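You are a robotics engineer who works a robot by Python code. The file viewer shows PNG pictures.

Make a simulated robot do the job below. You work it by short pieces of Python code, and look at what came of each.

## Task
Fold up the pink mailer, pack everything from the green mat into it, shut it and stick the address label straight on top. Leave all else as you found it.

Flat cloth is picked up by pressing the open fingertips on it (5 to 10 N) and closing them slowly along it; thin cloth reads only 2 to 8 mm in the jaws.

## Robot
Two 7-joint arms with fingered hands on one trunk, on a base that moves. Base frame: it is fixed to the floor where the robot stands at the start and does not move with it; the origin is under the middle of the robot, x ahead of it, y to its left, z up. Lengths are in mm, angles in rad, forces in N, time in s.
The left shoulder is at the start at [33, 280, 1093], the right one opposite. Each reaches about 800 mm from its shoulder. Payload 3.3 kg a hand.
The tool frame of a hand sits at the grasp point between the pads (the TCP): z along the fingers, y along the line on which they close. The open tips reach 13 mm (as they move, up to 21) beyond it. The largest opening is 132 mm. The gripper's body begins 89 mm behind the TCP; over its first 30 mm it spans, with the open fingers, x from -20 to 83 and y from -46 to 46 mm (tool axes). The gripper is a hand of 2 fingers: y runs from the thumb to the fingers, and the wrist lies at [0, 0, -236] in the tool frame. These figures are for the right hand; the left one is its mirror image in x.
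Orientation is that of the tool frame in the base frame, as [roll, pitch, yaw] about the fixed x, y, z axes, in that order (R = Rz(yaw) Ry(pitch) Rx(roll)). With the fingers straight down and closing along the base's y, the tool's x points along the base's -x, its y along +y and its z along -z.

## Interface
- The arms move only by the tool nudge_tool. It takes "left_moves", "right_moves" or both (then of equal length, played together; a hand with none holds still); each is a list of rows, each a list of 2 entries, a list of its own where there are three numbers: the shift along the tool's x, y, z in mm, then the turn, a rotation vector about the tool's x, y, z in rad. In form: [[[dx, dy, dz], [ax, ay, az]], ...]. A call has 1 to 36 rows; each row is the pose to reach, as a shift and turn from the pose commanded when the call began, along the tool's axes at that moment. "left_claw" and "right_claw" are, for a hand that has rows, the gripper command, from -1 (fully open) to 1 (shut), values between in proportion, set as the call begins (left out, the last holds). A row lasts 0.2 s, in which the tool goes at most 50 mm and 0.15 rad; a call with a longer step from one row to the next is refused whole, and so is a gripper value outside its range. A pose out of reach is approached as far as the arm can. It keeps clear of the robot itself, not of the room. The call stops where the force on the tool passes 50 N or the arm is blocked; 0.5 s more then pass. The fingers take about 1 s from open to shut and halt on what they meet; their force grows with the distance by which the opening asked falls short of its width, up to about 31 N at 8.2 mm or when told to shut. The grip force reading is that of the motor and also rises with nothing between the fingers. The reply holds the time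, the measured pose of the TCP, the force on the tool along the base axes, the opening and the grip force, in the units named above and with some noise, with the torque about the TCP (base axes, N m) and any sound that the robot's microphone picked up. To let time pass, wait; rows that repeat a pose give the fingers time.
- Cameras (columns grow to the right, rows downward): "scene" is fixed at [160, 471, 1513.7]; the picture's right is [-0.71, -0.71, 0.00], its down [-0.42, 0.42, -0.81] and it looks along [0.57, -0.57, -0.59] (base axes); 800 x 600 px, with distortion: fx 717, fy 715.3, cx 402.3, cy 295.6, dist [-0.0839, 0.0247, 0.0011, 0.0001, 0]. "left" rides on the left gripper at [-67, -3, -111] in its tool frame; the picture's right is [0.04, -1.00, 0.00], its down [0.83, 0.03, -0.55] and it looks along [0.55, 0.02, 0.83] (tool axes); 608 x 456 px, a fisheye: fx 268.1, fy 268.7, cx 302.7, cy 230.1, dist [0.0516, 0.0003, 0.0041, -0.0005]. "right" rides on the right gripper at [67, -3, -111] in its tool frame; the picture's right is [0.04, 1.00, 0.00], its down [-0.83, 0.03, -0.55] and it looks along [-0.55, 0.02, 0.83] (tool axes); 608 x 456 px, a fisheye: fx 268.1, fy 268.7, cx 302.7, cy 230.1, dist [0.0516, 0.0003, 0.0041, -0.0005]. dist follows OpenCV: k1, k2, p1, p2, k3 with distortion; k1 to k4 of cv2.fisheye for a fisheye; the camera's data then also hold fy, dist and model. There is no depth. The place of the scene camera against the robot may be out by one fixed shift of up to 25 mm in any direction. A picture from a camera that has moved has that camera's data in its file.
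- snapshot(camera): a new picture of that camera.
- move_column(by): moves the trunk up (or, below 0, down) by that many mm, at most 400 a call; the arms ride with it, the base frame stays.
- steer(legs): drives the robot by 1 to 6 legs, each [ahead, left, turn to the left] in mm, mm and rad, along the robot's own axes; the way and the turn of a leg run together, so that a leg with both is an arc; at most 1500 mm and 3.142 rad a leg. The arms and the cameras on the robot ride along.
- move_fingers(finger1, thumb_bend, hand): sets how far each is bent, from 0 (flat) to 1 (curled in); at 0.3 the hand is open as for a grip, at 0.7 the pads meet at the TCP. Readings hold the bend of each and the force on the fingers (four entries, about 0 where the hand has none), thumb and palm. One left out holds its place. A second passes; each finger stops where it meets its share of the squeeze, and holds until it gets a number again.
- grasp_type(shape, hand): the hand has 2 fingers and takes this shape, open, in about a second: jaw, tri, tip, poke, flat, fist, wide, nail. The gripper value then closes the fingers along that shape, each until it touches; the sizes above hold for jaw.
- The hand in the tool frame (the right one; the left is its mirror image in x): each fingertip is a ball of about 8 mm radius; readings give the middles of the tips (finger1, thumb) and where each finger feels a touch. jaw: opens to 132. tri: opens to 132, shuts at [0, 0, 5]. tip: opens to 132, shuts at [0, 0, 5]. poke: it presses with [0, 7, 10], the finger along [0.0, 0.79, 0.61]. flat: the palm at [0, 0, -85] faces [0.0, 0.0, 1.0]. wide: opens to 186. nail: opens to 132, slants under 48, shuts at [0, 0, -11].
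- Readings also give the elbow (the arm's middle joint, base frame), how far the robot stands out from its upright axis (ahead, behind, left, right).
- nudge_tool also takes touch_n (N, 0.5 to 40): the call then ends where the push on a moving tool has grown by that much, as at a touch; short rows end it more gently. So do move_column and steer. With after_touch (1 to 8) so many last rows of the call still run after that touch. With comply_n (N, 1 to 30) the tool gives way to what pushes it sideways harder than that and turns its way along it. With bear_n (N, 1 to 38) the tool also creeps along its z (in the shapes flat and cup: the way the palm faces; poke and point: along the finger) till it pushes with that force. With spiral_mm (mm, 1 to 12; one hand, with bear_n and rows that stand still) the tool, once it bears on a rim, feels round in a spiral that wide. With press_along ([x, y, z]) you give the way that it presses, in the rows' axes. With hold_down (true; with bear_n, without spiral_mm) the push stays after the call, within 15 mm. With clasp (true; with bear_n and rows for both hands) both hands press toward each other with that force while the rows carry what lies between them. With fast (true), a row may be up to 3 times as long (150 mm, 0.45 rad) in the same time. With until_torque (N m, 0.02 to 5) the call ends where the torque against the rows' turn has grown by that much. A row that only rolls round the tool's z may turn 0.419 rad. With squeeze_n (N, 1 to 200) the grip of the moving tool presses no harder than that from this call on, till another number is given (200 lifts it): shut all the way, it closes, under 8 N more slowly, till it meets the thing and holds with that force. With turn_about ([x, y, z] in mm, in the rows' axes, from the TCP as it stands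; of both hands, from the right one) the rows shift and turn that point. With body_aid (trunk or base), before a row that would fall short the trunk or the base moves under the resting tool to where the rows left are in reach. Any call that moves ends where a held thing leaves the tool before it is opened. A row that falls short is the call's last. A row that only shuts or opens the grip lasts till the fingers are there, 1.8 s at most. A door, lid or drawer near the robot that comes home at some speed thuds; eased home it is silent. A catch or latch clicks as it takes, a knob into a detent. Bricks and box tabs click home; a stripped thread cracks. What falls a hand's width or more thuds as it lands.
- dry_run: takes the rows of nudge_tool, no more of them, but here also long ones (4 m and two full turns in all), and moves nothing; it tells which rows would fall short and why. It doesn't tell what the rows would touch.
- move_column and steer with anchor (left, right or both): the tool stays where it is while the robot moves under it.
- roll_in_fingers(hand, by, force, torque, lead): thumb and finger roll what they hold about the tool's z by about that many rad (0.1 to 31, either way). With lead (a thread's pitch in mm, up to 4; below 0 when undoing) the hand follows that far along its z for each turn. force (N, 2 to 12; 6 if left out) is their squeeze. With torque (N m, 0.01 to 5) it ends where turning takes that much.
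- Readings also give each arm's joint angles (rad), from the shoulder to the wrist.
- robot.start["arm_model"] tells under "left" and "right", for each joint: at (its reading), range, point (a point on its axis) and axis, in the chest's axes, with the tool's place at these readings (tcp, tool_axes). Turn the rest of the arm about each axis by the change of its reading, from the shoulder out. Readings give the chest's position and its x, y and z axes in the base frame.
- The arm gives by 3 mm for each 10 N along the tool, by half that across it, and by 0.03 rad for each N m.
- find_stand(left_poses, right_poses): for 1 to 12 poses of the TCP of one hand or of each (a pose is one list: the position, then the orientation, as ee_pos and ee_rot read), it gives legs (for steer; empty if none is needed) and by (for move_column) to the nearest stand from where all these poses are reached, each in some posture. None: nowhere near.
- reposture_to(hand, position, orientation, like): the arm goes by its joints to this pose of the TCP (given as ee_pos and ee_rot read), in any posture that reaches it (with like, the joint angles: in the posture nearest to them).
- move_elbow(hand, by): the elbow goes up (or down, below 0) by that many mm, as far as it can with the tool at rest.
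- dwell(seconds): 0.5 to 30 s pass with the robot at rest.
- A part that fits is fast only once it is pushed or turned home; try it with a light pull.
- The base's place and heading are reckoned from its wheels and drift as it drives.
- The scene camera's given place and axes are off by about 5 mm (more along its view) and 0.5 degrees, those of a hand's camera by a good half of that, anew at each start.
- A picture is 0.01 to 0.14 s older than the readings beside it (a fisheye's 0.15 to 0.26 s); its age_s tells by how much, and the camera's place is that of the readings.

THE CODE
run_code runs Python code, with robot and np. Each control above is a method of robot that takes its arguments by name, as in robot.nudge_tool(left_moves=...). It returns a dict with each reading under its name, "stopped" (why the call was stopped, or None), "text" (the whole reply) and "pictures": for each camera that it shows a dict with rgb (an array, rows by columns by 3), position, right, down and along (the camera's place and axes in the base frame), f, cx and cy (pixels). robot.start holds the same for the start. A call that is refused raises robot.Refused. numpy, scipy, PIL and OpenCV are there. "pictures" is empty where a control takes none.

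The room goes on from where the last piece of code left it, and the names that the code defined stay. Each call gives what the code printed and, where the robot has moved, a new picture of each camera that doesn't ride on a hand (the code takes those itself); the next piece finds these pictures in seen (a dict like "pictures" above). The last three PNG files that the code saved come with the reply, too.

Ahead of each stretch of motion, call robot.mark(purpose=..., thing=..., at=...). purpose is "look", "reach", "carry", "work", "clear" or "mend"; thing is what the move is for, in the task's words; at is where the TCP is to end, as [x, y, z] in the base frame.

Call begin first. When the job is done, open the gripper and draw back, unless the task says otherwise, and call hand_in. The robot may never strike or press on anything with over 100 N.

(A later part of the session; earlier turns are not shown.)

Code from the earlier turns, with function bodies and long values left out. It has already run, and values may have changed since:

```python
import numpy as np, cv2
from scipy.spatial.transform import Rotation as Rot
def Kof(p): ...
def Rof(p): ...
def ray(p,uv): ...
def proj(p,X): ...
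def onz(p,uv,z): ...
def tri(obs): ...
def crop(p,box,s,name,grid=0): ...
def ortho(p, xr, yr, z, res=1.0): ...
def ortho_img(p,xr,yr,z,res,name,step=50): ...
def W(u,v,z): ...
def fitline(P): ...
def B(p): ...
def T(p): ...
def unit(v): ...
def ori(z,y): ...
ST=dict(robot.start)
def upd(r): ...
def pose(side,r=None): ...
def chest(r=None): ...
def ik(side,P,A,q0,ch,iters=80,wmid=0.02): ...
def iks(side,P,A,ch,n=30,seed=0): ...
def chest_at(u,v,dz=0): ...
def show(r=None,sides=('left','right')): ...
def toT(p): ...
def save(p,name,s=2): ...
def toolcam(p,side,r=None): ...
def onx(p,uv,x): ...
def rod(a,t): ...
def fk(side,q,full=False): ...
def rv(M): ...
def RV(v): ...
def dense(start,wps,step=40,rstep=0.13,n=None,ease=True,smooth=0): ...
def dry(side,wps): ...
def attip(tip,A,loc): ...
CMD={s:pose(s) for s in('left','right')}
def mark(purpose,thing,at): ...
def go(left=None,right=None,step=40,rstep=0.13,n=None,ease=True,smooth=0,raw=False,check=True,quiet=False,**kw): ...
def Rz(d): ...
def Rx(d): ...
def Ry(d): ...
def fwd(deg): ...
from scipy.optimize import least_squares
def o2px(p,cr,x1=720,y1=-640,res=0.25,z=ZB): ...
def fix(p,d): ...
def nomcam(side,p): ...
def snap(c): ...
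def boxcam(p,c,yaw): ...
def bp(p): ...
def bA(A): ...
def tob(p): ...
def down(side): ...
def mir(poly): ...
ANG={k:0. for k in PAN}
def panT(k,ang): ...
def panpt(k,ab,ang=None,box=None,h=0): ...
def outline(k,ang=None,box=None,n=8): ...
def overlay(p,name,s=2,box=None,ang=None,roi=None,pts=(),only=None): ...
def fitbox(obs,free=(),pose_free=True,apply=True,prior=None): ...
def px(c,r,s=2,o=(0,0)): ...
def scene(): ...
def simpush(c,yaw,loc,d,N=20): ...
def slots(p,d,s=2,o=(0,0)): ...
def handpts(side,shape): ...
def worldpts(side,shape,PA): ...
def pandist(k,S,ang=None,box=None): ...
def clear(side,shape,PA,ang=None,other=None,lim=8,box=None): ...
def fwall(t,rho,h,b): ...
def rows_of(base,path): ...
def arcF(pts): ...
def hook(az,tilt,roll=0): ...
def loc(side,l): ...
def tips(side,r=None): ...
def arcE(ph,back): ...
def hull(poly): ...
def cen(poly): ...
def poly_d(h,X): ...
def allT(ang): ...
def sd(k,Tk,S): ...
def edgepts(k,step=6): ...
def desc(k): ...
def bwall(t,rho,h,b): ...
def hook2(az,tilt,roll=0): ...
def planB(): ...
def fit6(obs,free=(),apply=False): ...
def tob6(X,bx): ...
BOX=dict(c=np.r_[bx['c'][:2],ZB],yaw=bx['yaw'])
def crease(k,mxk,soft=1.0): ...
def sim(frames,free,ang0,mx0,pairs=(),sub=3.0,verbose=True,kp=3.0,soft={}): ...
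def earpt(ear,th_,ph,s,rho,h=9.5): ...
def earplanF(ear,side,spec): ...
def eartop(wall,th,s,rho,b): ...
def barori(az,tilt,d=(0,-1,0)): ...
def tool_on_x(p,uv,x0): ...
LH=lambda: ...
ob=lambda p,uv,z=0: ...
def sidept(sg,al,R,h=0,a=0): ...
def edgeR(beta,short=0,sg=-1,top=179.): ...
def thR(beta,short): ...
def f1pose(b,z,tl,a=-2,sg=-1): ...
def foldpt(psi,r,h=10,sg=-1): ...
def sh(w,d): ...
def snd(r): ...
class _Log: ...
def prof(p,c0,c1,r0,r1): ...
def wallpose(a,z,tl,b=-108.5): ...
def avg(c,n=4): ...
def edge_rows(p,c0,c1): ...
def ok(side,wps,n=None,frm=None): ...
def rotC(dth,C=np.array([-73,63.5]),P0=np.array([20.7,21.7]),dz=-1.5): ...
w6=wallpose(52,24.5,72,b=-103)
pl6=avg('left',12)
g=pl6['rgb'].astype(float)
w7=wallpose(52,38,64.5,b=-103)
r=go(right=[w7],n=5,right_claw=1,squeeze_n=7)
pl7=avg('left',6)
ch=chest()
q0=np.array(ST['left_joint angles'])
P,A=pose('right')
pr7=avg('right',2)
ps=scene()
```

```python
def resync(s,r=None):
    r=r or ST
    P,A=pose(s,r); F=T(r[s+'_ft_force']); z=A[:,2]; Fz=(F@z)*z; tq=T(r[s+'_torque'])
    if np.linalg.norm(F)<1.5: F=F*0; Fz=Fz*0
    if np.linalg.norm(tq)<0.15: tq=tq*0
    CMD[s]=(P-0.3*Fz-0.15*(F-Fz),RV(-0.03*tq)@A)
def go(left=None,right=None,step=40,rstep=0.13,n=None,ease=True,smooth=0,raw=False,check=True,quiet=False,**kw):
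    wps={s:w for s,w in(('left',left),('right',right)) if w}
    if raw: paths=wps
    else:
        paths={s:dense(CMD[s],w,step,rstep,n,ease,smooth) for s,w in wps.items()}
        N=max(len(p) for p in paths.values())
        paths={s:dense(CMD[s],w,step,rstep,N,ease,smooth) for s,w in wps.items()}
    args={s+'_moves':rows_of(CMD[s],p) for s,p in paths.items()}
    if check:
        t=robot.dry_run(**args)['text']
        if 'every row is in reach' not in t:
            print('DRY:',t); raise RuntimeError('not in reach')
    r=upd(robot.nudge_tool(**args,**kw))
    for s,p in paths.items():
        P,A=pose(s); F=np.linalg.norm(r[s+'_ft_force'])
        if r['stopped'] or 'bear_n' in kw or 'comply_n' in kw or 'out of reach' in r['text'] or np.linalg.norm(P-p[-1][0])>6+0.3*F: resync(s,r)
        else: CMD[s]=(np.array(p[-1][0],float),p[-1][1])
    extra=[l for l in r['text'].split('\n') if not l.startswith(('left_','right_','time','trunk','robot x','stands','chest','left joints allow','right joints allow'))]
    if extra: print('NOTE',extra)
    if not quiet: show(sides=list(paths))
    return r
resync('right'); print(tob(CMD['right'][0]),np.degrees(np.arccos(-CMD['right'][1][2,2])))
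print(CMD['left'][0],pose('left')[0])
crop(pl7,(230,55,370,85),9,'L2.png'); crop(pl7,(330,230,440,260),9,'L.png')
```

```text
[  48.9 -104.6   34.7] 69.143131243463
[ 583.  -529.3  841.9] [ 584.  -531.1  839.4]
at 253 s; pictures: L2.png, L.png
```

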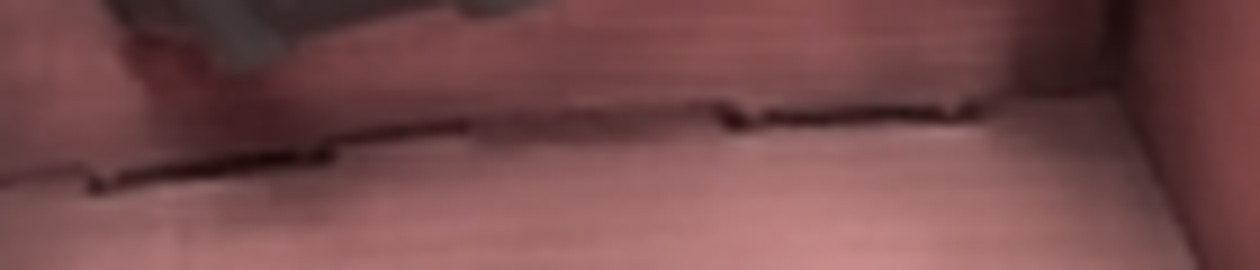

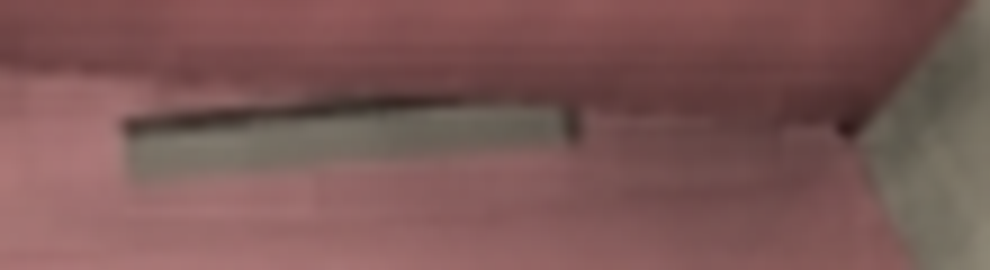

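```python
def c9(x0,y0,x,y,s=9): return (x0+x/s-0.5,y0+y/s-0.5)
obs=[(pl7,'base',(54,-103.3),c9(230,55,85,198)),(pl7,'base',(24,-103.3),c9(230,55,336,162)),(pl7,'base',(-24,-103.3),c9(230,55,720,134)),(pl7,'base',(-54,-103.3),c9(230,55,980,122)),
(pl7,'base',(-24,107.7),c9(330,230,125,182)),(pl7,'base',(-54,107.7),c9(330,230,582,143)),(pl7,'base',(-24,103.3),c9(330,230,122,120))]
BOX0=dict(BOX)
fitbox(obs,apply=True)
for s in ('left','right'):
    P,A=pose(s); print(s,tob(P),np.round(Rz(BOX['yaw']).T@A,2).tolist(),[tob(P+A@np.array(t)) for t in ST[s+'_fingertips']])
ch=chest(); q0=np.array(ST['left_joint angles'])
def pressA(yaw,sl,sg=1):
    z=np.array([np.sin(np.radians(yaw))*np.cos(np.radians(sl)),-sg*np.cos(np.radians(yaw))*np.cos(np.radians(sl)),-np.sin(np.radians(sl))])
    return ori(z,(sg*np.cos(np.radians(yaw)),np.sin(np.radians(yaw)),0))
for dv in (50,70,90):
 for yaw in (5,10,15,20):
  for sl in (22,30,):
    A=bA(pressA(yaw,sl)); P=bp((15,-102,72))+[0,dv,0]
    q,err,pts=ik('left',P,A,q0,ch); print(dv,yaw,sl,np.round(q,2).tolist(),round(err,1))
```

```text
fit [ 574.7 -636.2  802.8] -4.97 {} res [-0.1  0.5 -0.6  0.9  1.3  0.   0.   0.1  0.7 -0.  -1.  -0.5 -0.   0.1]
left [  0.1 105.5  36.6] [[0.03, 1.0, -0.05], [0.45, -0.06, -0.89], [-0.89, 0.01, -0.45]] [array([ 81.3, 101. ,  37.5]), array([-82. , 110.5,  35.9])]
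right [  36.1 -102.5   35. ] [[-0.38, 0.08, 0.92], [0.03, 1.0, -0.07], [-0.93, -0.0, -0.38]] [array([ 39.1, -97.7,  33.2]), array([  39.2, -118.7,   34. ])]
50 5 22 [0.99, -0.38, -1.92, 0.38, -0.02, 0.59, 2.7] 15.2
50 5 30 [1.1, -0.38, -1.99, 0.49, -0.12, 0.48, 2.79] 11.9
50 10 22 [0.97, -0.38, -1.86, 0.4, -0.03, 0.51, 2.67] 1.6
50 10 30 [1.06, -0.38, -1.87, 0.51, -0.19, 0.37, 2.7] 0.0
50 15 22 [0.95, -0.29, -1.78, 0.62, -0.04, 0.3, 2.62] 0.0
50 15 30 [1.05, -0.31, -1.82, 0.7, -0.17, 0.18, 2.72] 0.0
50 20 22 [0.92, -0.25, -1.76, 0.75, 0.0, 0.13, 2.62] 0.0
50 20 30 [1.03, -0.27, -1.79, 0.81, -0.15, 0.02, 2.73] 0.0
70 5 22 [0.98, -0.38, -1.94, 0.31, -0.0, 0.68, 2.71] 1.3
70 5 30 [1.09, -0.34, -1.9, 0.5, -0.2, 0.51, 2.68] 0.0
70 10 22 [0.98, -0.25, -1.81, 0.62, -0.07, 0.42, 2.62] 0.0
70 10 30 [1.08, -0.26, -1.85, 0.71, -0.19, 0.3, 2.7] 0.0
70 15 22 [0.96, -0.19, -1.78, 0.78, -0.03, 0.24, 2.62] 0.0
70 15 30 [1.06, -0.21, -1.81, 0.84, -0.17, 0.13, 2.71] 0.1
70 20 22 [0.93, -0.16, -1.76, 0.89, 0.01, 0.09, 2.62] 0.0
70 20 30 [1.04, -0.18, -1.79, 0.94, -0.14, -0.02, 2.73] 0.0
90 5 22 [1.01, -0.23, -1.84, 0.57, -0.09, 0.57, 2.6] 0.0
90 5 30 [1.11, -0.22, -1.88, 0.69, -0.2, 0.43, 2.67] 0.0
90 10 22 [1.0, -0.15, -1.8, 0.76, -0.06, 0.38, 2.61] 0.0
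90 10 30 [1.1, -0.16, -1.84, 0.85, -0.18, 0.26, 2.69] 0.0
90 15 22 [0.97, -0.1, -1.77, 0.89, -0.03, 0.21, 2.61] 0.0
90 15 30 [1.07, -0.12, -1.81, 0.96, -0.16, 0.1, 2.71] 0.0
90 20 22 [0.94, -0.07, -1.76, 0.99, 0.01, 0.07, 2.61] 0.0
90 20 30 [1.04, -0.1, -1.79, 1.05, -0.14, -0.05, 2.72] 0.0
at 253 s; pictures: none, as the robot has not moved
```

```python
sh_=np.array([-8,70,0.])
BOXold=dict(BOX)
Pl,Al=CMD['left']; Pl=pose('left')[0]+sh_+[0,-3,0]; Al=RV(np.array([0,0,np.radians(1.5)]))@Al
BOX['c']=BOX['c']+sh_
wr=wallpose(36,35,62,b=-103)
print(ok('right',[wr],n=8), ok('left',[(Pl,Al)],n=8))
mark('carry','pink mailer',wr[0])
try:
    r=go(left=[(Pl,Al)],right=[wr],n=8,right_claw=1,squeeze_n=9)
except Exception as e:
    BOX.update(BOXold); raise
pl8=avg('left',6); save(pl8,'L.png',2)
```

```text
OK OK
t 254.8 stopped: None {}
left P [ 574.5 -464.7  837. ] z [-0.11, -0.88, -0.45] y [0.99, -0.12, 0.0] F [-2.   2.7  3.6] w 150.6 gf 9.4 ff [5.7, 0.0, 0.0, 0.0, 7.5, 0.1]
    q [1.1, 0.278, -1.937, 1.0, -0.131, 0.693, 2.456] elbow [ 448.5 -114.1 1124.1] tips [[0.2, 80.2, 0.0], [0.0, -82.3, -0.4]]
right P [ 592.9 -674.8  837.8] z [0.88, -0.09, -0.46] y [0.1, 1.0, -0.0] F [ 2.1 -3.7 -0.3] w 9.2 gf 9.0 ff [4.7, 0.0, 0.0, 0.0, 9.3, 1.6]
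    q [1.141, 0.281, -2.218, 1.784, -1.265, -1.663, 1.934] elbow [ 442.6 -787.1 1124.1] tips [[-0.1, 3.8, 3.3], [0.1, -17.7, 3.9]]
at 255 s; pictures: scene, L.png
```

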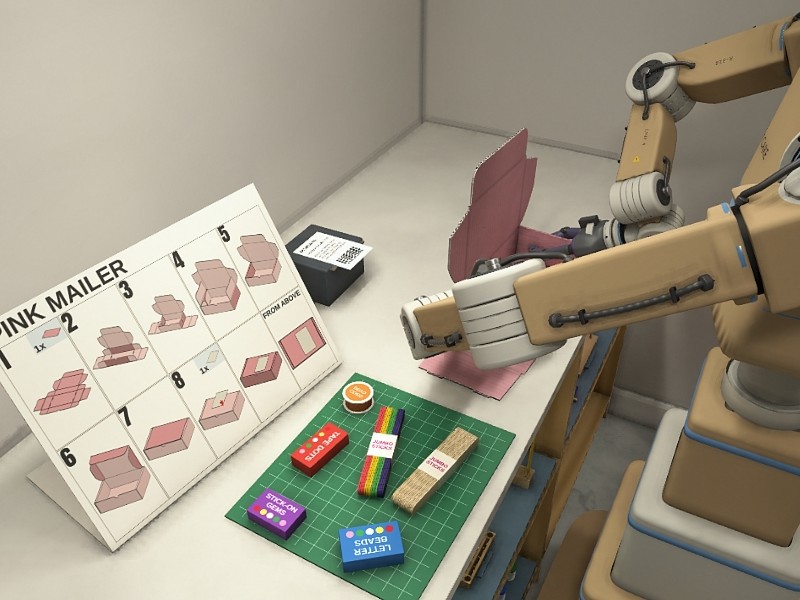

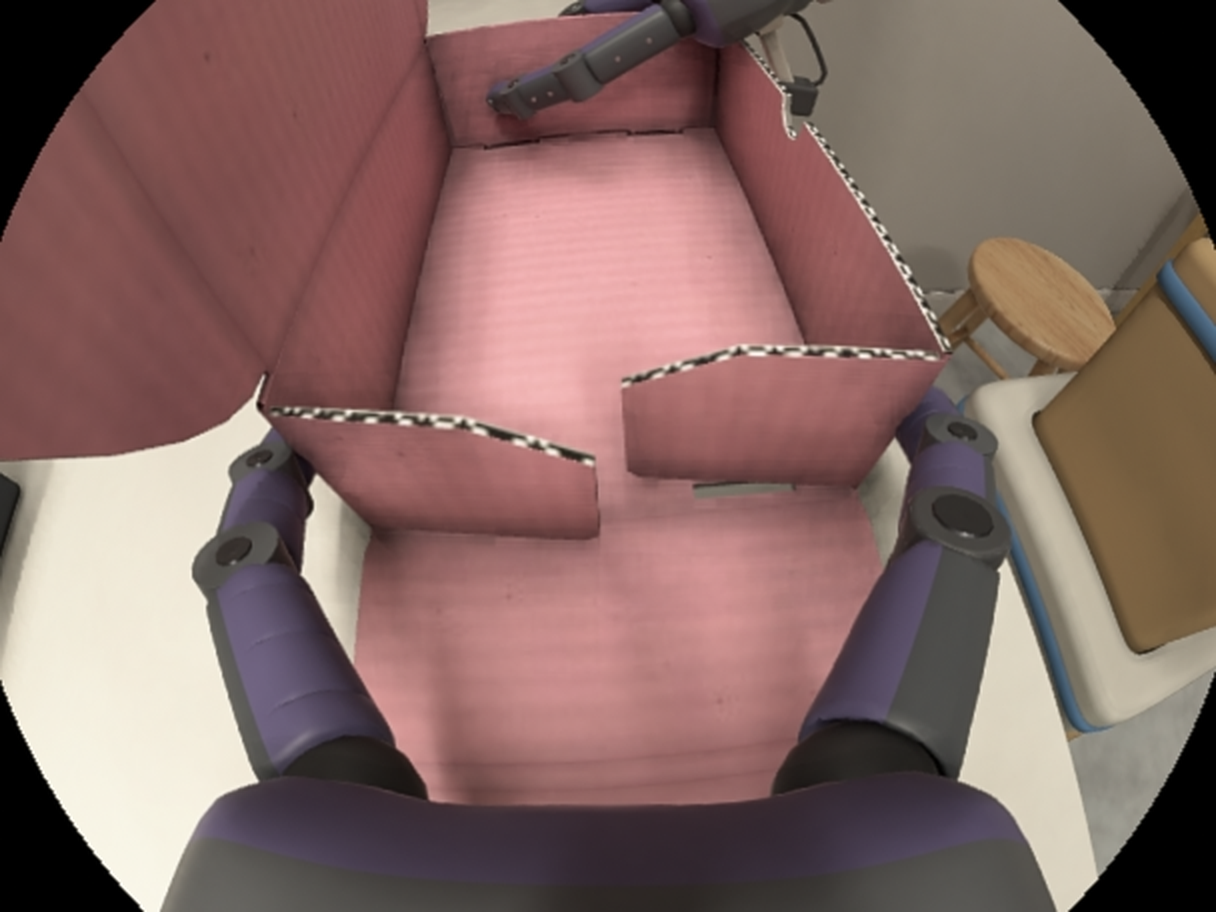

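```python
Pl,Al=CMD['left']
p1=(pose('left')[0]-Al[:,2]*55,Al)
mark('clear','pink mailer front and back walls',p1[0])
r=go(left=[(Pl,Al),p1],right=[CMD['right']],n=5,left_claw=-0.9,right_claw=1,squeeze_n=14,quiet=True)
AP=bA(pressA(12,28))
wps=[(bp((0,156,88)),Al),(bp((3,90,108)),bA(pressA(4,28))),(bp((10,-78,98)),AP)]
mark('reach','pink mailer right side wall top',wps[-1][0])
r=go(left=wps,n=12,smooth=1,left_claw=1,squeeze_n=14)
show(sides=['right'])
pl9=avg('left',4); save(pl9,'L.png',2)
```

```text
NOTE ['stops so far: 1, the hardest at 54 N', 'stopped in row 11 (left hand): the force on the tool passed its limit at 54 N (the readings are from after the stop); the commanded pose is now the measured one']
t 259.5 stopped: stopped in row 11 (left hand): the force on the tool passed its limit at 54 N (the readings are from after the stop); the commanded pose is now the measured one {}
left P [ 593.2 -572.   908.2] z [0.13, -0.88, -0.46] y [0.99, 0.14, 0.01] F [2.5 8.2 2.8] w 151.7 gf 5.2 ff [9.3, 0.0, 0.0, 0.0, 0.1, 0.0]
    q [1.134, 0.183, -1.752, 1.297, -0.187, 0.105, 2.662] elbow [ 454.8 -141.1 1133.9] tips [[0.2, 82.5, -1.8], [0.5, -77.4, 3.1]]
t 259.5 stopped: stopped in row 11 (left hand): the force on the tool passed its limit at 54 N (the readings are from after the stop); the commanded pose is now the measured one {}
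right P [ 581.3 -687.8  835.1] z [0.86, -0.07, -0.51] y [0.09, 1.0, 0.02] F [-3.8 -5.8  0.7] w 9.2 gf 14.4 ff [13.8, 0.0, 0.0, 0.0, 19.8, 1.4]
    q [1.203, 0.291, -2.313, 1.859, -1.264, -1.611, 2.025] elbow [ 447.8 -795.4 1141.6] tips [[-0.6, -1.6, 0.3], [0.0, -21.3, 5.9]]
at 260 s; hardest force stop 54 N; pictures: scene, L.png
```

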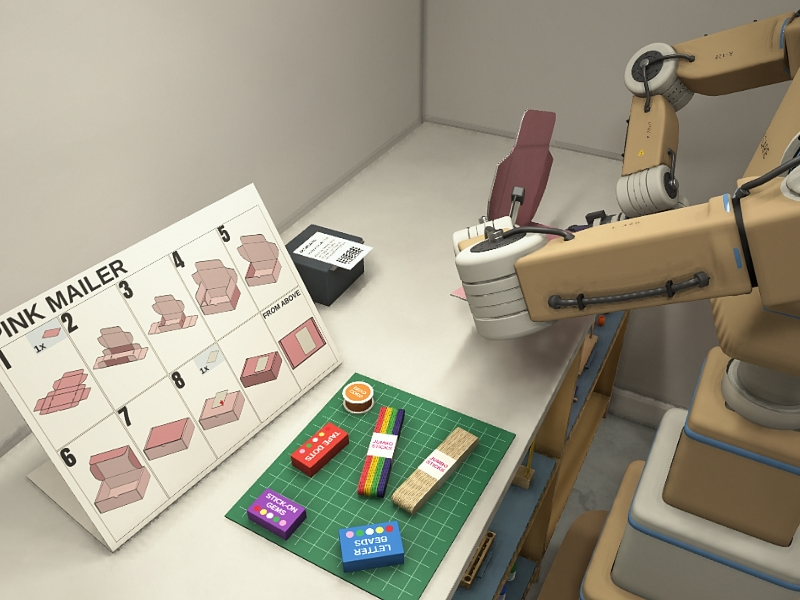

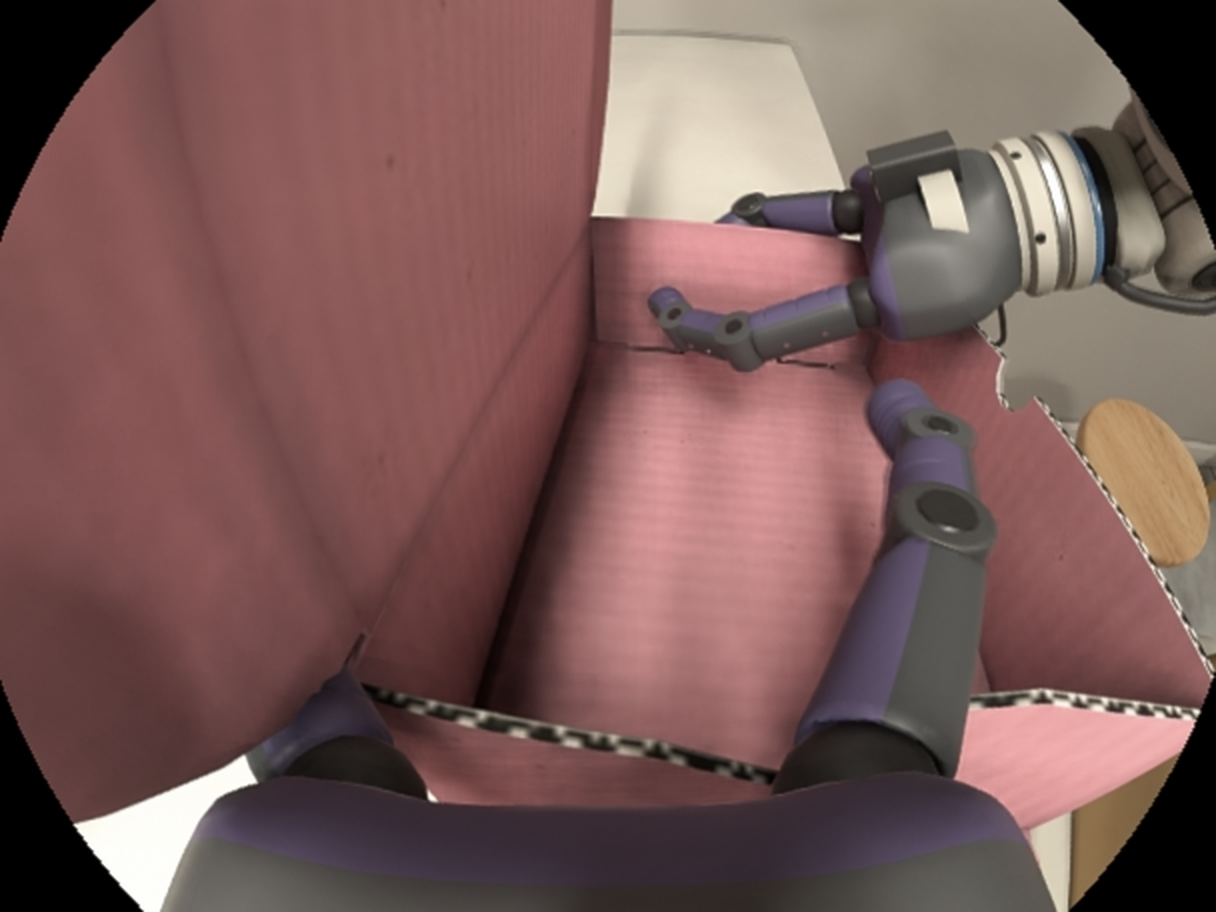

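```python
print(ST['text'])
pr9=avg('right',2); save(pr9,'R.png',2)
ps=scene(); crop(ps,(430,90,700,380),4,'S.png')
crop(pl9,(280,90,460,200),6,'L.png')
```

```text
time: 259.5
left_ee_pos: [735.8, -371.0, 908.2]
left_ee_rot: [3.115, 1.087, 1.991]
left_ft_force: [0.0, 8.6, 2.8]
left_torque: [-0.06, -0.02, 0.03]
left_grip_width: 151.7
left_grip_force: 5.2
left_shape: wide
left_bend: [0.22, 0.23]
left_finger forces: [9.3, 0.0, 0.0, 0.0, 0.1, 0.0]
left_fingertips: [[0.2, 82.5, -1.8], [0.5, -77.4, 3.1]]
left_touch: [[-0.8, 38.0, -71.2], -]
left_joint angles: [1.134, 0.183, -1.752, 1.297, -0.187, 0.105, 2.662]
left_elbow: [476.2, -0.3, 1133.9]
right_ee_pos: [758.7, -485.1, 835.1]
right_ee_rot: [3.112, 1.031, -2.952]
right_ft_force: [-1.9, -6.7, 0.7]
right_torque: [0.19, 0.34, 0.13]
right_grip_width: 9.2
right_grip_force: 14.4
right_shape: jaw
right_bend: [0.75, 0.64]
right_finger forces: [13.8, 0.0, 0.0, 0.0, 19.8, 1.4]
right_fingertips: [[-0.6, -1.6, 0.3], [0.0, -21.3, 5.9]]
right_touch: [[3.7, -4.6, 7.1], [-0.7, -16.5, 4.7]]
right_joint angles: [1.203, 0.291, -2.313, 1.859, -1.264, -1.611, 2.025]
right_elbow: [663.0, -627.4, 1141.6]
left joints allow a turn about the tool's z of: [6.283, -1.222]
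trunk travel left (down, up): [-546.0, 215.0]
robot x, y, heading: [299.0, -376.6, 0.294]
stands out: [515.0, 301.0, 373.0, 411.0]
chest position: [303.6, -374.7, 1264.0]
chest axes: [[0.9579, 0.2868, -0.0148], [-0.2868, 0.958, 0.0004], [0.0143, 0.0039, 0.9999]]
stops so far: 1, the hardest at 54 N
stopped in row 11 (left hand): the force on the tool passed its limit at 54 N (the readings are from after the stop); the commanded pose is now the measured one
at 263 s; pictures: R.png, S.png, L.png
```

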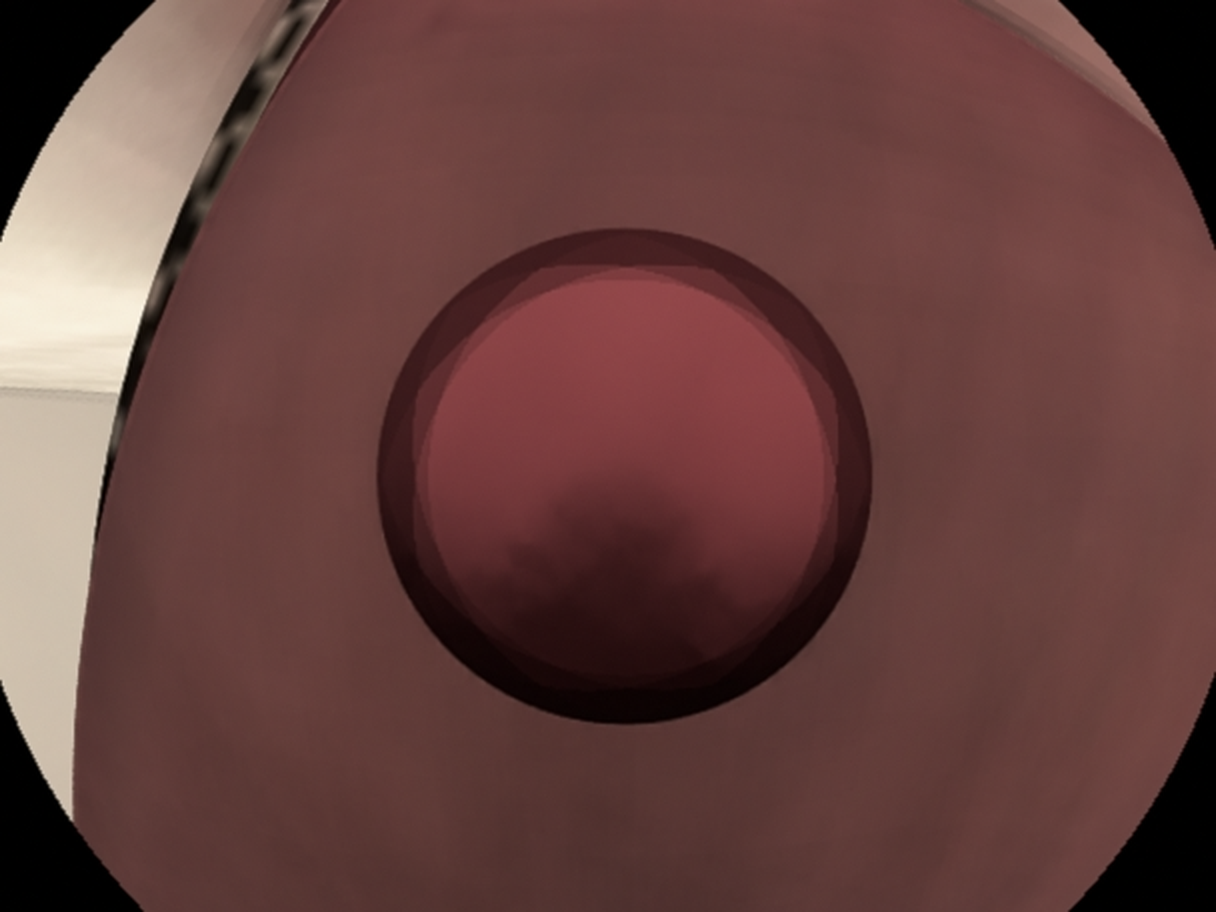

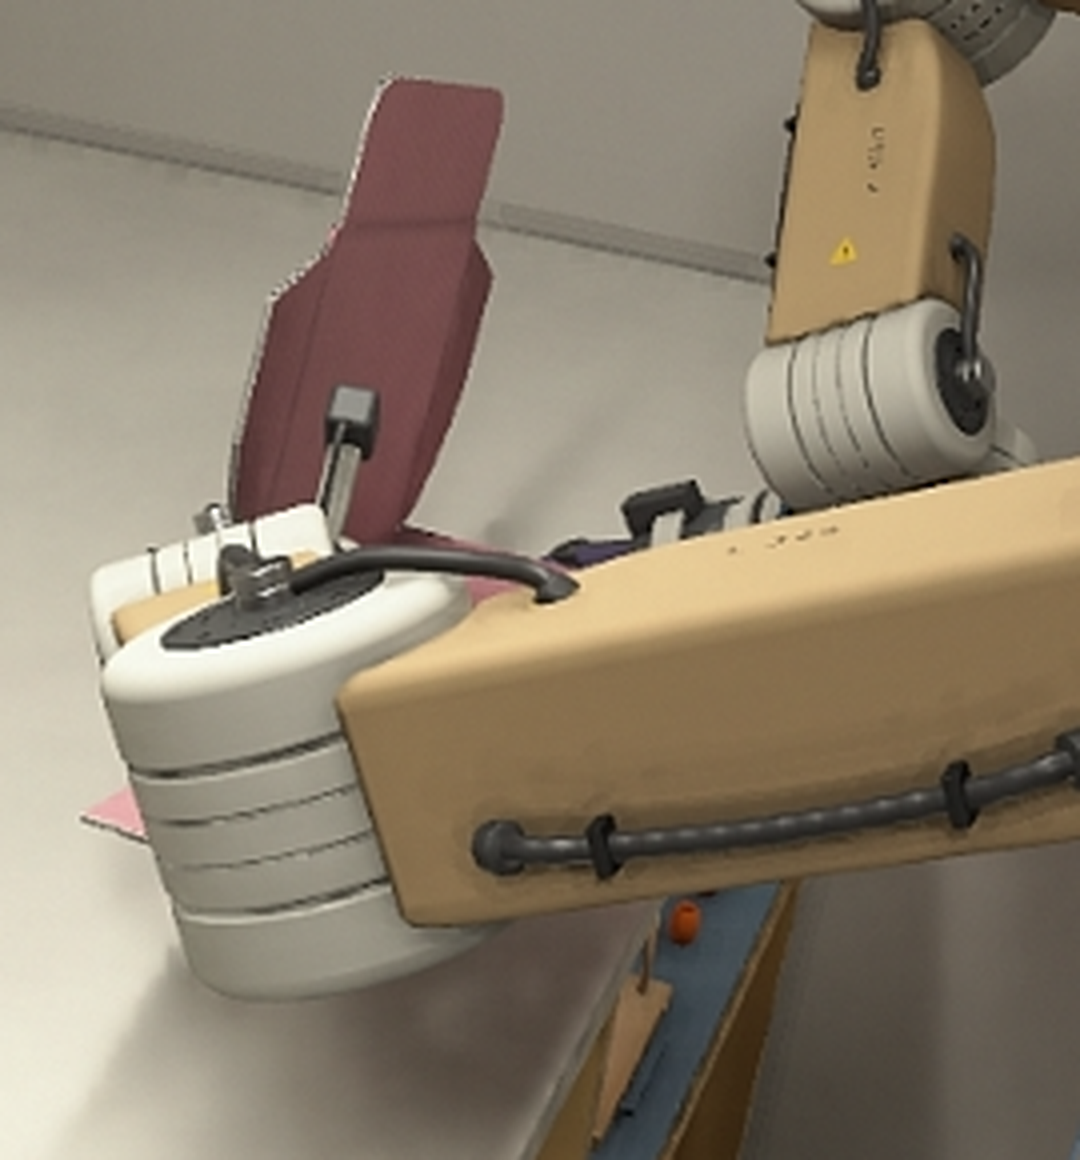

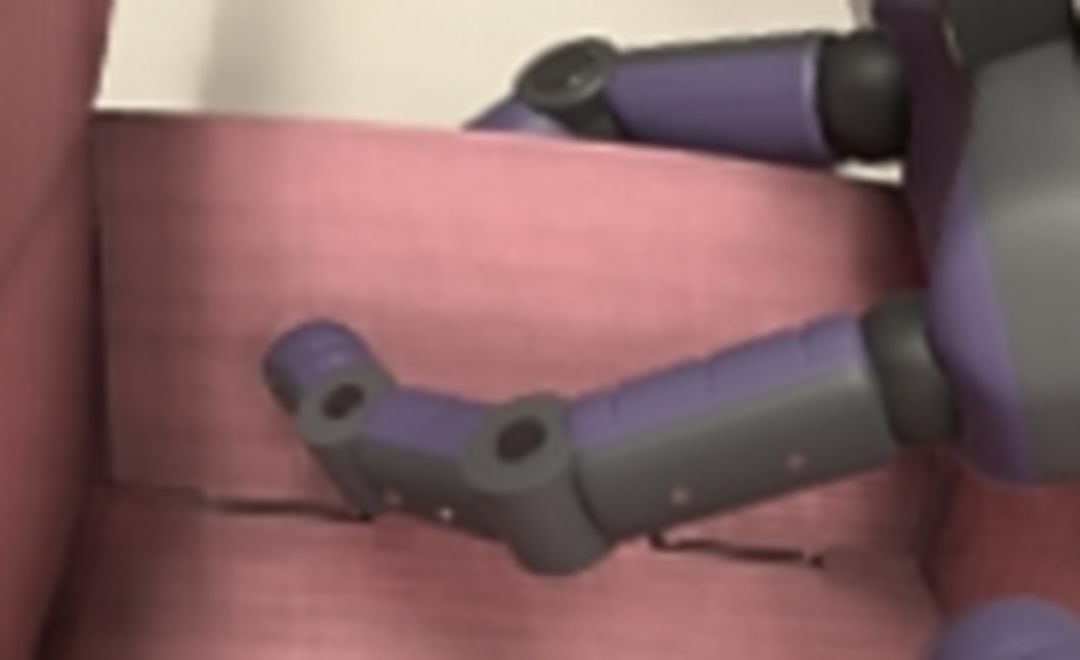

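```python
pl9=avg('left',4); save(pl9,'L.png',2)
def fit6(obs,x0=None,free=(),ang=None):
    an0=dict(ang or ANG)
    def un(x):
        an=dict(an0); an.update(zip(free,x[6:])); return x[:3],RV(x[3:6])@Rz(BOX['yaw']),an
    def pt(k,ab,an):
        return tob(panpt(k,ab,an,BOX))
    def f(x):
        c,R,an=un(x); return np.concatenate([proj(p,c+R@pt(k,ab,an))[0]-np.array(uv) for p,k,ab,uv in obs]+[(x[6:]-np.array([an0[k] for k in free]))*0.1])
    s=least_squares(f,np.r_[BOX['c'],0,0,0,[an0[k] for k in free]],x_scale=np.r_[1,1,1,.01,.01,.01,np.ones(len(free))]); c,R,an=un(s.x)
    print('c',c,'rpy',np.round(np.degrees(Rot.from_matrix(R).as_euler('xyz')),1),{k:round(an[k],1) for k in free},'res',np.round(s.fun[:2*len(obs)],1)); return c,R,an
c6=lambda x,y:c9(280,90,x,y,6); c2=lambda x,y:(x/2-0.25,y/2-0.25)
obs=[(pl9,'base',(54,-103.3),c6(197,508)),(pl9,'base',(24,-103.3),c6(372,524)),(pl9,'base',(-24,-103.3),c6(650,548)),(pl9,'base',(-54,-103.3),c6(822,568)),
(pl9,'inR',(71,-184),c6(95,118)),(pl9,'front',(-138,11),c2(1037,399)),(pl9,'front',(-138,-11),c2(1003,358)),(pl9,'back',(138.5,102),c2(362,635))]
cB,RB,anB=fit6(obs,free=('front','back'))
for s in ('left','right'):
    P,A=pose(s); print(s,np.round(RB.T@(P-cB),1),np.round(RB.T@A,2).tolist(),[np.round(RB.T@(P+A@np.array(t)-cB),1) for t in ST[s+'_fingertips']])
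for q in [(-73,-111,0),(73,-111,0),(73,111,0),(-73,111,0),(0,247,0)]: print(q,cB+RB@np.array(q))
```

```text
Traceback (most recent call last):
  File "code169", line 11, in fit6
    s=least_squares(f,np.r_[BOX['c'],0,0,0,[an0[k] for k in free]],x_scale=np.r_[1,1,1,.01,.01,.01,np.ones(len(free))]); c,R,an=un(s.x)
  File "code169", line 10, in f
    c,R,an=un(x); return np.concatenate([proj(p,c+R@pt(k,ab,an))[0]-np.array(uv) for p,k,ab,uv in obs]+[(x[6:]-np.array([an0[k] for k in free]))*0.1])
                                                    ~~^^^^^^^^^
  File "code169", line 8, in pt
    return tob(panpt(k,ab,an,BOX))
  File "code20", line 5, in tob
    def tob(p): return Rz(BOX['yaw']).T@(np.array(p,float)-BOX['c'])
                       ~~~~~~~~~~~~~~~~^^~~~~~~~~~~~~~~~~~~~~~~~~~~~
ValueError: matmul: Input operand 1 has a mismatch in its core dimension 0, with gufunc signature (n?,k),(k,m?)->(n?,m?) (size 1 is different from 3)
at 265 s; pictures: L.png
```

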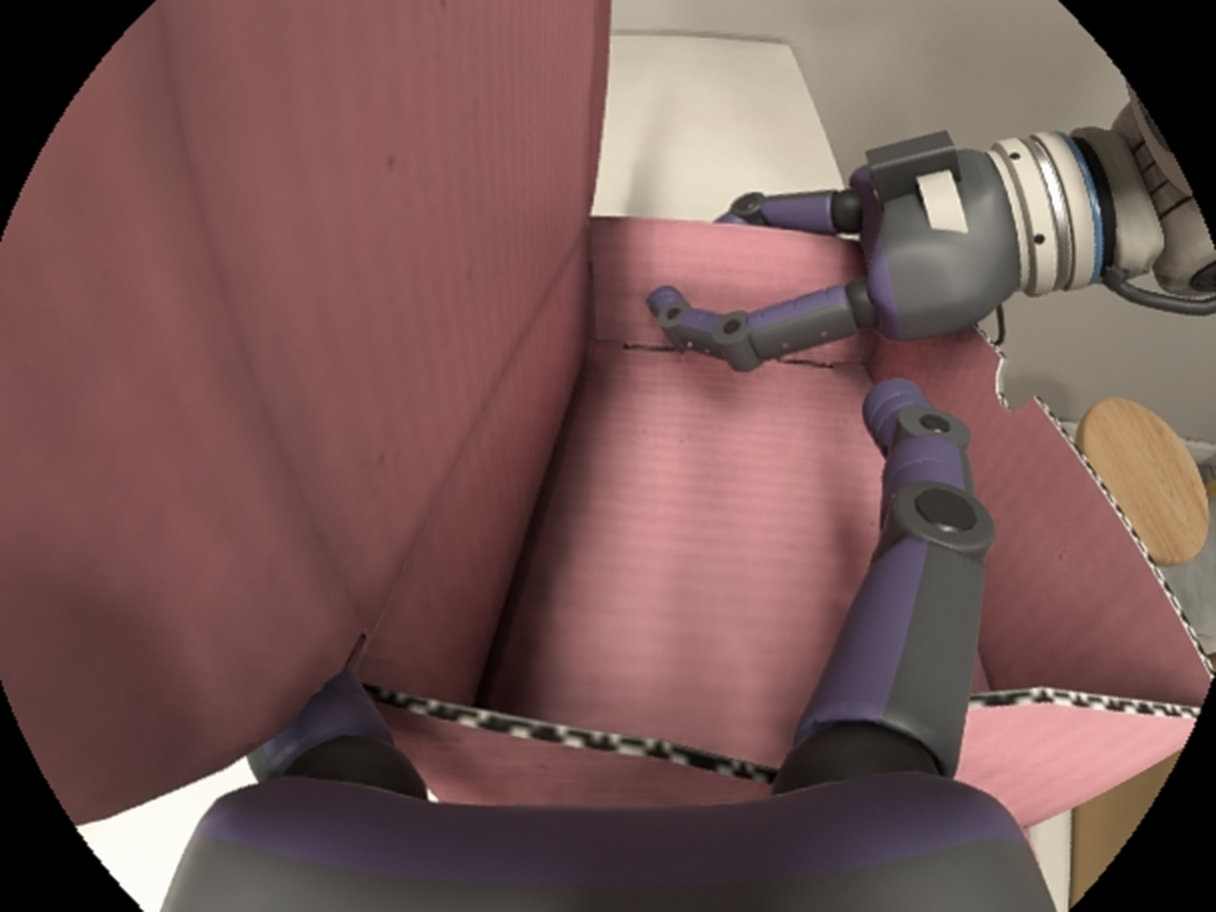

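```python
def fit6(obs,x0=None,free=(),ang=None):
    an0=dict(ang or ANG)
    def un(x):
        an=dict(an0); an.update(zip(free,x[6:])); return x[:3],RV(x[3:6])@Rz(BOX['yaw']),an
    def pt(k,ab,an):
        return tob(np.ravel(panpt(k,ab,an,BOX)))
    def f(x):
        c,R,an=un(x); return np.concatenate([proj(p,c+R@pt(k,ab,an))[0]-np.array(uv) for p,k,ab,uv in obs]+[(x[6:]-np.array([an0[k] for k in free]))*0.1])
    s=least_squares(f,np.r_[BOX['c'],0,0,0,[an0[k] for k in free]],x_scale=np.r_[1,1,1,.01,.01,.01,np.ones(len(free))]); c,R,an=un(s.x)
    print('c',c,'rpy',np.round(np.degrees(Rot.from_matrix(R).as_euler('xyz')),1),{k:round(an[k],1) for k in free},'res',np.round(s.fun[:2*len(obs)],1)); return c,R,an
cB,RB,anB=fit6(obs,free=('front','back'))
for s in ('left','right'):
    P,A=pose(s); print(s,np.round(RB.T@(P-cB),1),np.round(RB.T@A,2).tolist(),[np.round(RB.T@(P+A@np.array(t)-cB),1) for t in ST[s+'_fingertips']])
for q in [(-73,-111,0),(73,-111,0),(73,111,0),(-73,111,0),(0,247,0)]: print(q,cB+RB@np.array(q))
P,A=pose('left'); print('touch',RB.T@(P+A@np.array([-0.8,38,-71.2])-cB),P+A@np.array([-0.8,38,-71.2]))
print({k:{n:np.round(v[[0,-1]],0).tolist() for n,v in worldpts('left',k,(np.zeros(3),np.eye(3))).items()} for k in ['wide']})
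```

```text
c [ 547.6 -588.6  842.7] rpy [20.8 -0.3  0.2] {'front': np.float64(84.5), 'back': np.float64(87.9)} res [-0.4  0.1  0.  -0.2  0.5  0.2 -0.1 -0.  -0.  -0.1 -0.7 -0.7  0.7  0.7 -0.   0. ]
left [46.1 38.5 55.1] [[-0.06, 0.99, 0.13], [0.12, 0.13, -0.98], [-0.99, -0.04, -0.12]] [array([127.5,  51.2,  51.6]), array([-30.2,  25.2,  57.6])]
right [ 33.3 -95.6  28. ] [[-0.52, 0.09, 0.85], [-0.25, 0.94, -0.25], [-0.82, -0.34, -0.46]] [array([ 33.7, -97.1,  28.9]), array([  36.5, -117. ,   32.5])]
(-73, -111, 0) [ 475.2 -692.6  802.9]
(73, -111, 0) [ 621.2 -692.   803.7]
(73, 111, 0) [ 619.9 -484.5  882.6]
(-73, 111, 0) [ 473.9 -485.1  881.8]
(0, 247, 0) [ 546.1 -357.7  930.5]
touch [ 74.8 113.5  63.1] [ 621.4 -504.6  942.5]
{'wide': {'th': [[0.0, -30.0, -92.0, 11.0], [0.0, -102.0, -12.0, 7.0]], 'f1': [[0.0, 30.0, -92.0, 11.0], [0.0, 102.0, -12.0, 7.0]], 'palm': [[0.0, -25.0, -107.0, 22.0], [0.0, 0.0, -150.0, 36.0]], 'wrist': [[0.0, 0.0, -185.0, 46.0], [0.0, 0.0, -240.0, 55.0]], 'cam': [[-74.0, -3.0, -120.0, 20.0], [-60.0, 0.0, -150.0, 8.0]]}}
at 265 s; pictures: none, as the robot has not moved
```

```python
resync('left'); resync('right')
CMD['left']=pose('left')
BOX['c']=np.array([547.6,-580.5,802.8]); BOX['yaw']=0.2
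XL=np.array([-0.8,45,-68.])
def Aroll(yaw,sl,roll):
    A=pressA(yaw,sl); return A@Rz(roll)
for ro in (15,-15): print(ro,np.round(Aroll(4,12,ro)[:,1],2))
P,A=pose('left'); print(tob(P+A@XL))
```

```text
15 [1.  0.  0.2]
-15 [ 1.   0.1 -0.2]
[ 81.4  73.8 138.3]
at 265 s; pictures: none, as the robot has not moved
```

```python
wps=[attip(bp((82,106,106)),bA(Aroll(6,20,-7)),XL),attip(bp((83,138,74)),bA(Aroll(4,12,-15)),XL)]
mark('mend','pink mailer',wps[-1][0])
r=go(left=wps,n=10,smooth=1,left_claw=1-2*158/186,touch_n=15)
show(sides=['right'])
pl10=avg('left',2); save(pl10,'L.png',2)
```

```text
NOTE ['stops so far: 1, the hardest at 54 N']
t 268.3 stopped: None {}
left P [ 589.1 -515.2  874.3] z [0.06, -0.98, -0.21] y [0.96, 0.11, -0.26] F [-0.2  1.3 -0.9] w 159.5 gf 0.2 ff [0.0, 0.0, 0.0, 0.1, 0.1, 0.0]
    q [0.894, 0.246, -1.644, 0.984, -0.061, 0.639, 2.67] elbow [ 418.5 -124.9 1080. ] tips [[-0.2, 86.7, -2.7], [-0.3, -88.2, -3.3]]
t 268.3 stopped: None {}
right P [ 584.3 -686.7  836.6] z [0.86, -0.08, -0.51] y [0.09, 1.0, 0.01] F [-0.4  1.4  2.4] w 8.7 gf 13.6 ff [13.8, 0.0, 0.1, 0.0, 12.0, 0.1]
    q [1.196, 0.288, -2.3, 1.843, -1.265, -1.613, 2.011] elbow [ 448.2 -790.1 1138.4] tips [[0.3, -0.3, -0.1], [-0.2, -18.9, 6.3]]
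at 268 s; pictures: scene, L.png
```

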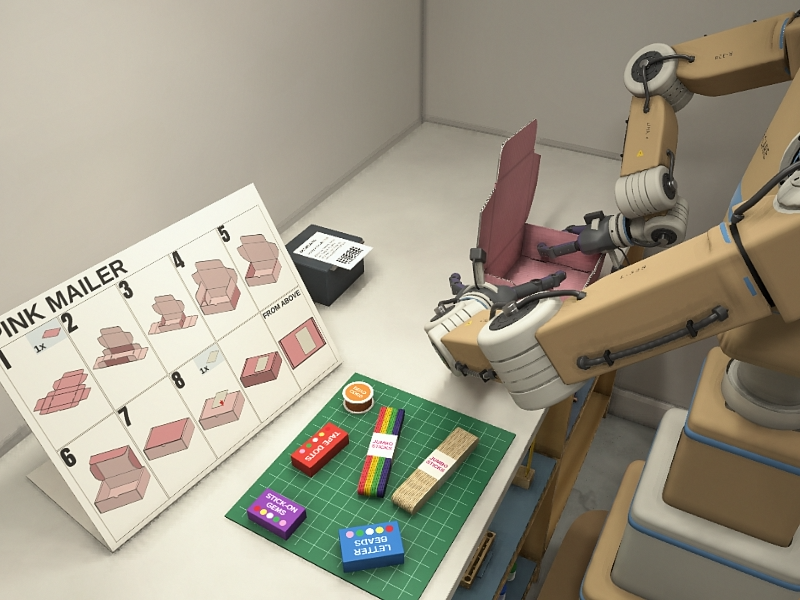

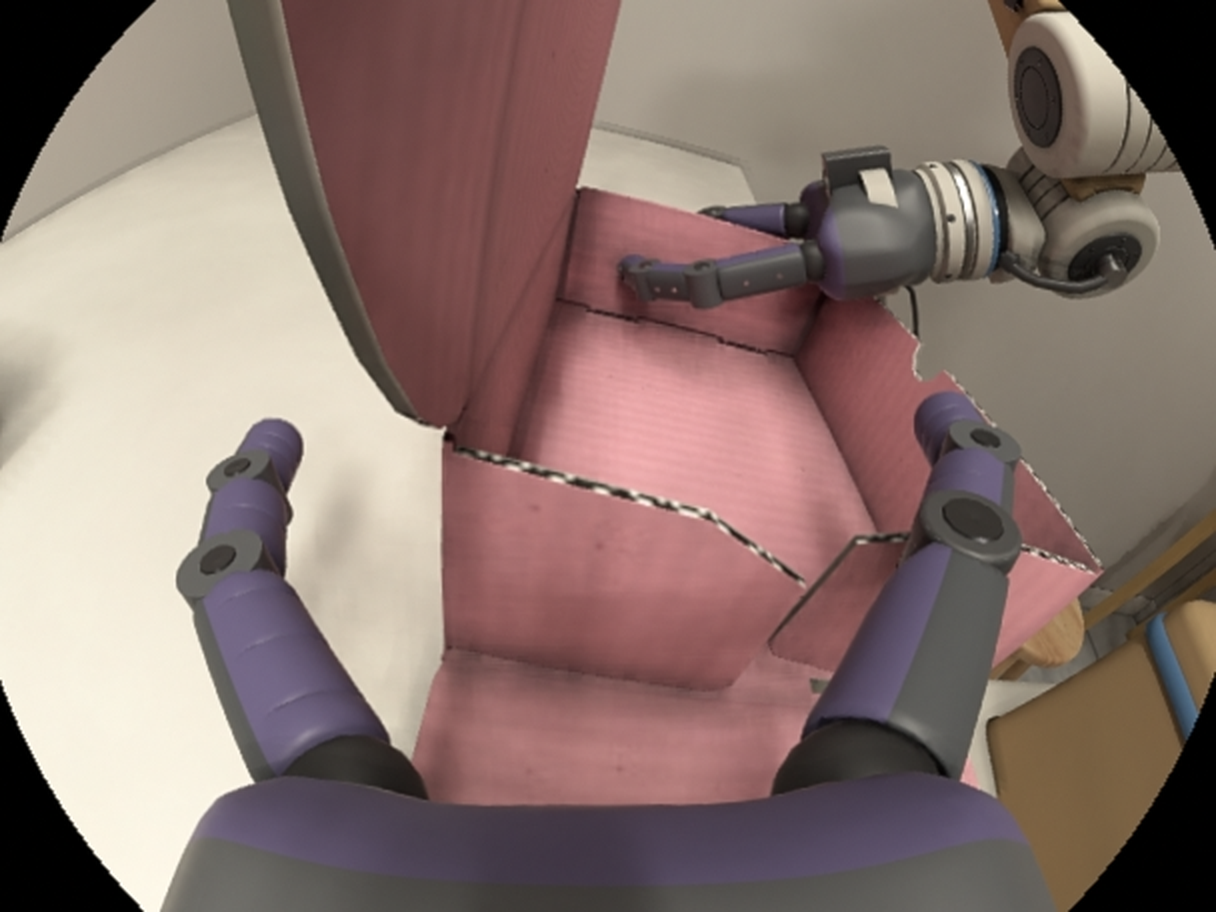

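```python
pl10=avg('left',6)
crop(pl10,(270,85,430,195),7,'L.png'); crop(pl10,(380,250,570,370),6,'L2.png')
ps=scene(); crop(ps,(420,100,660,360),4,'S.png')
```

```text
at 268 s; pictures: L.png, L2.png, S.png
```

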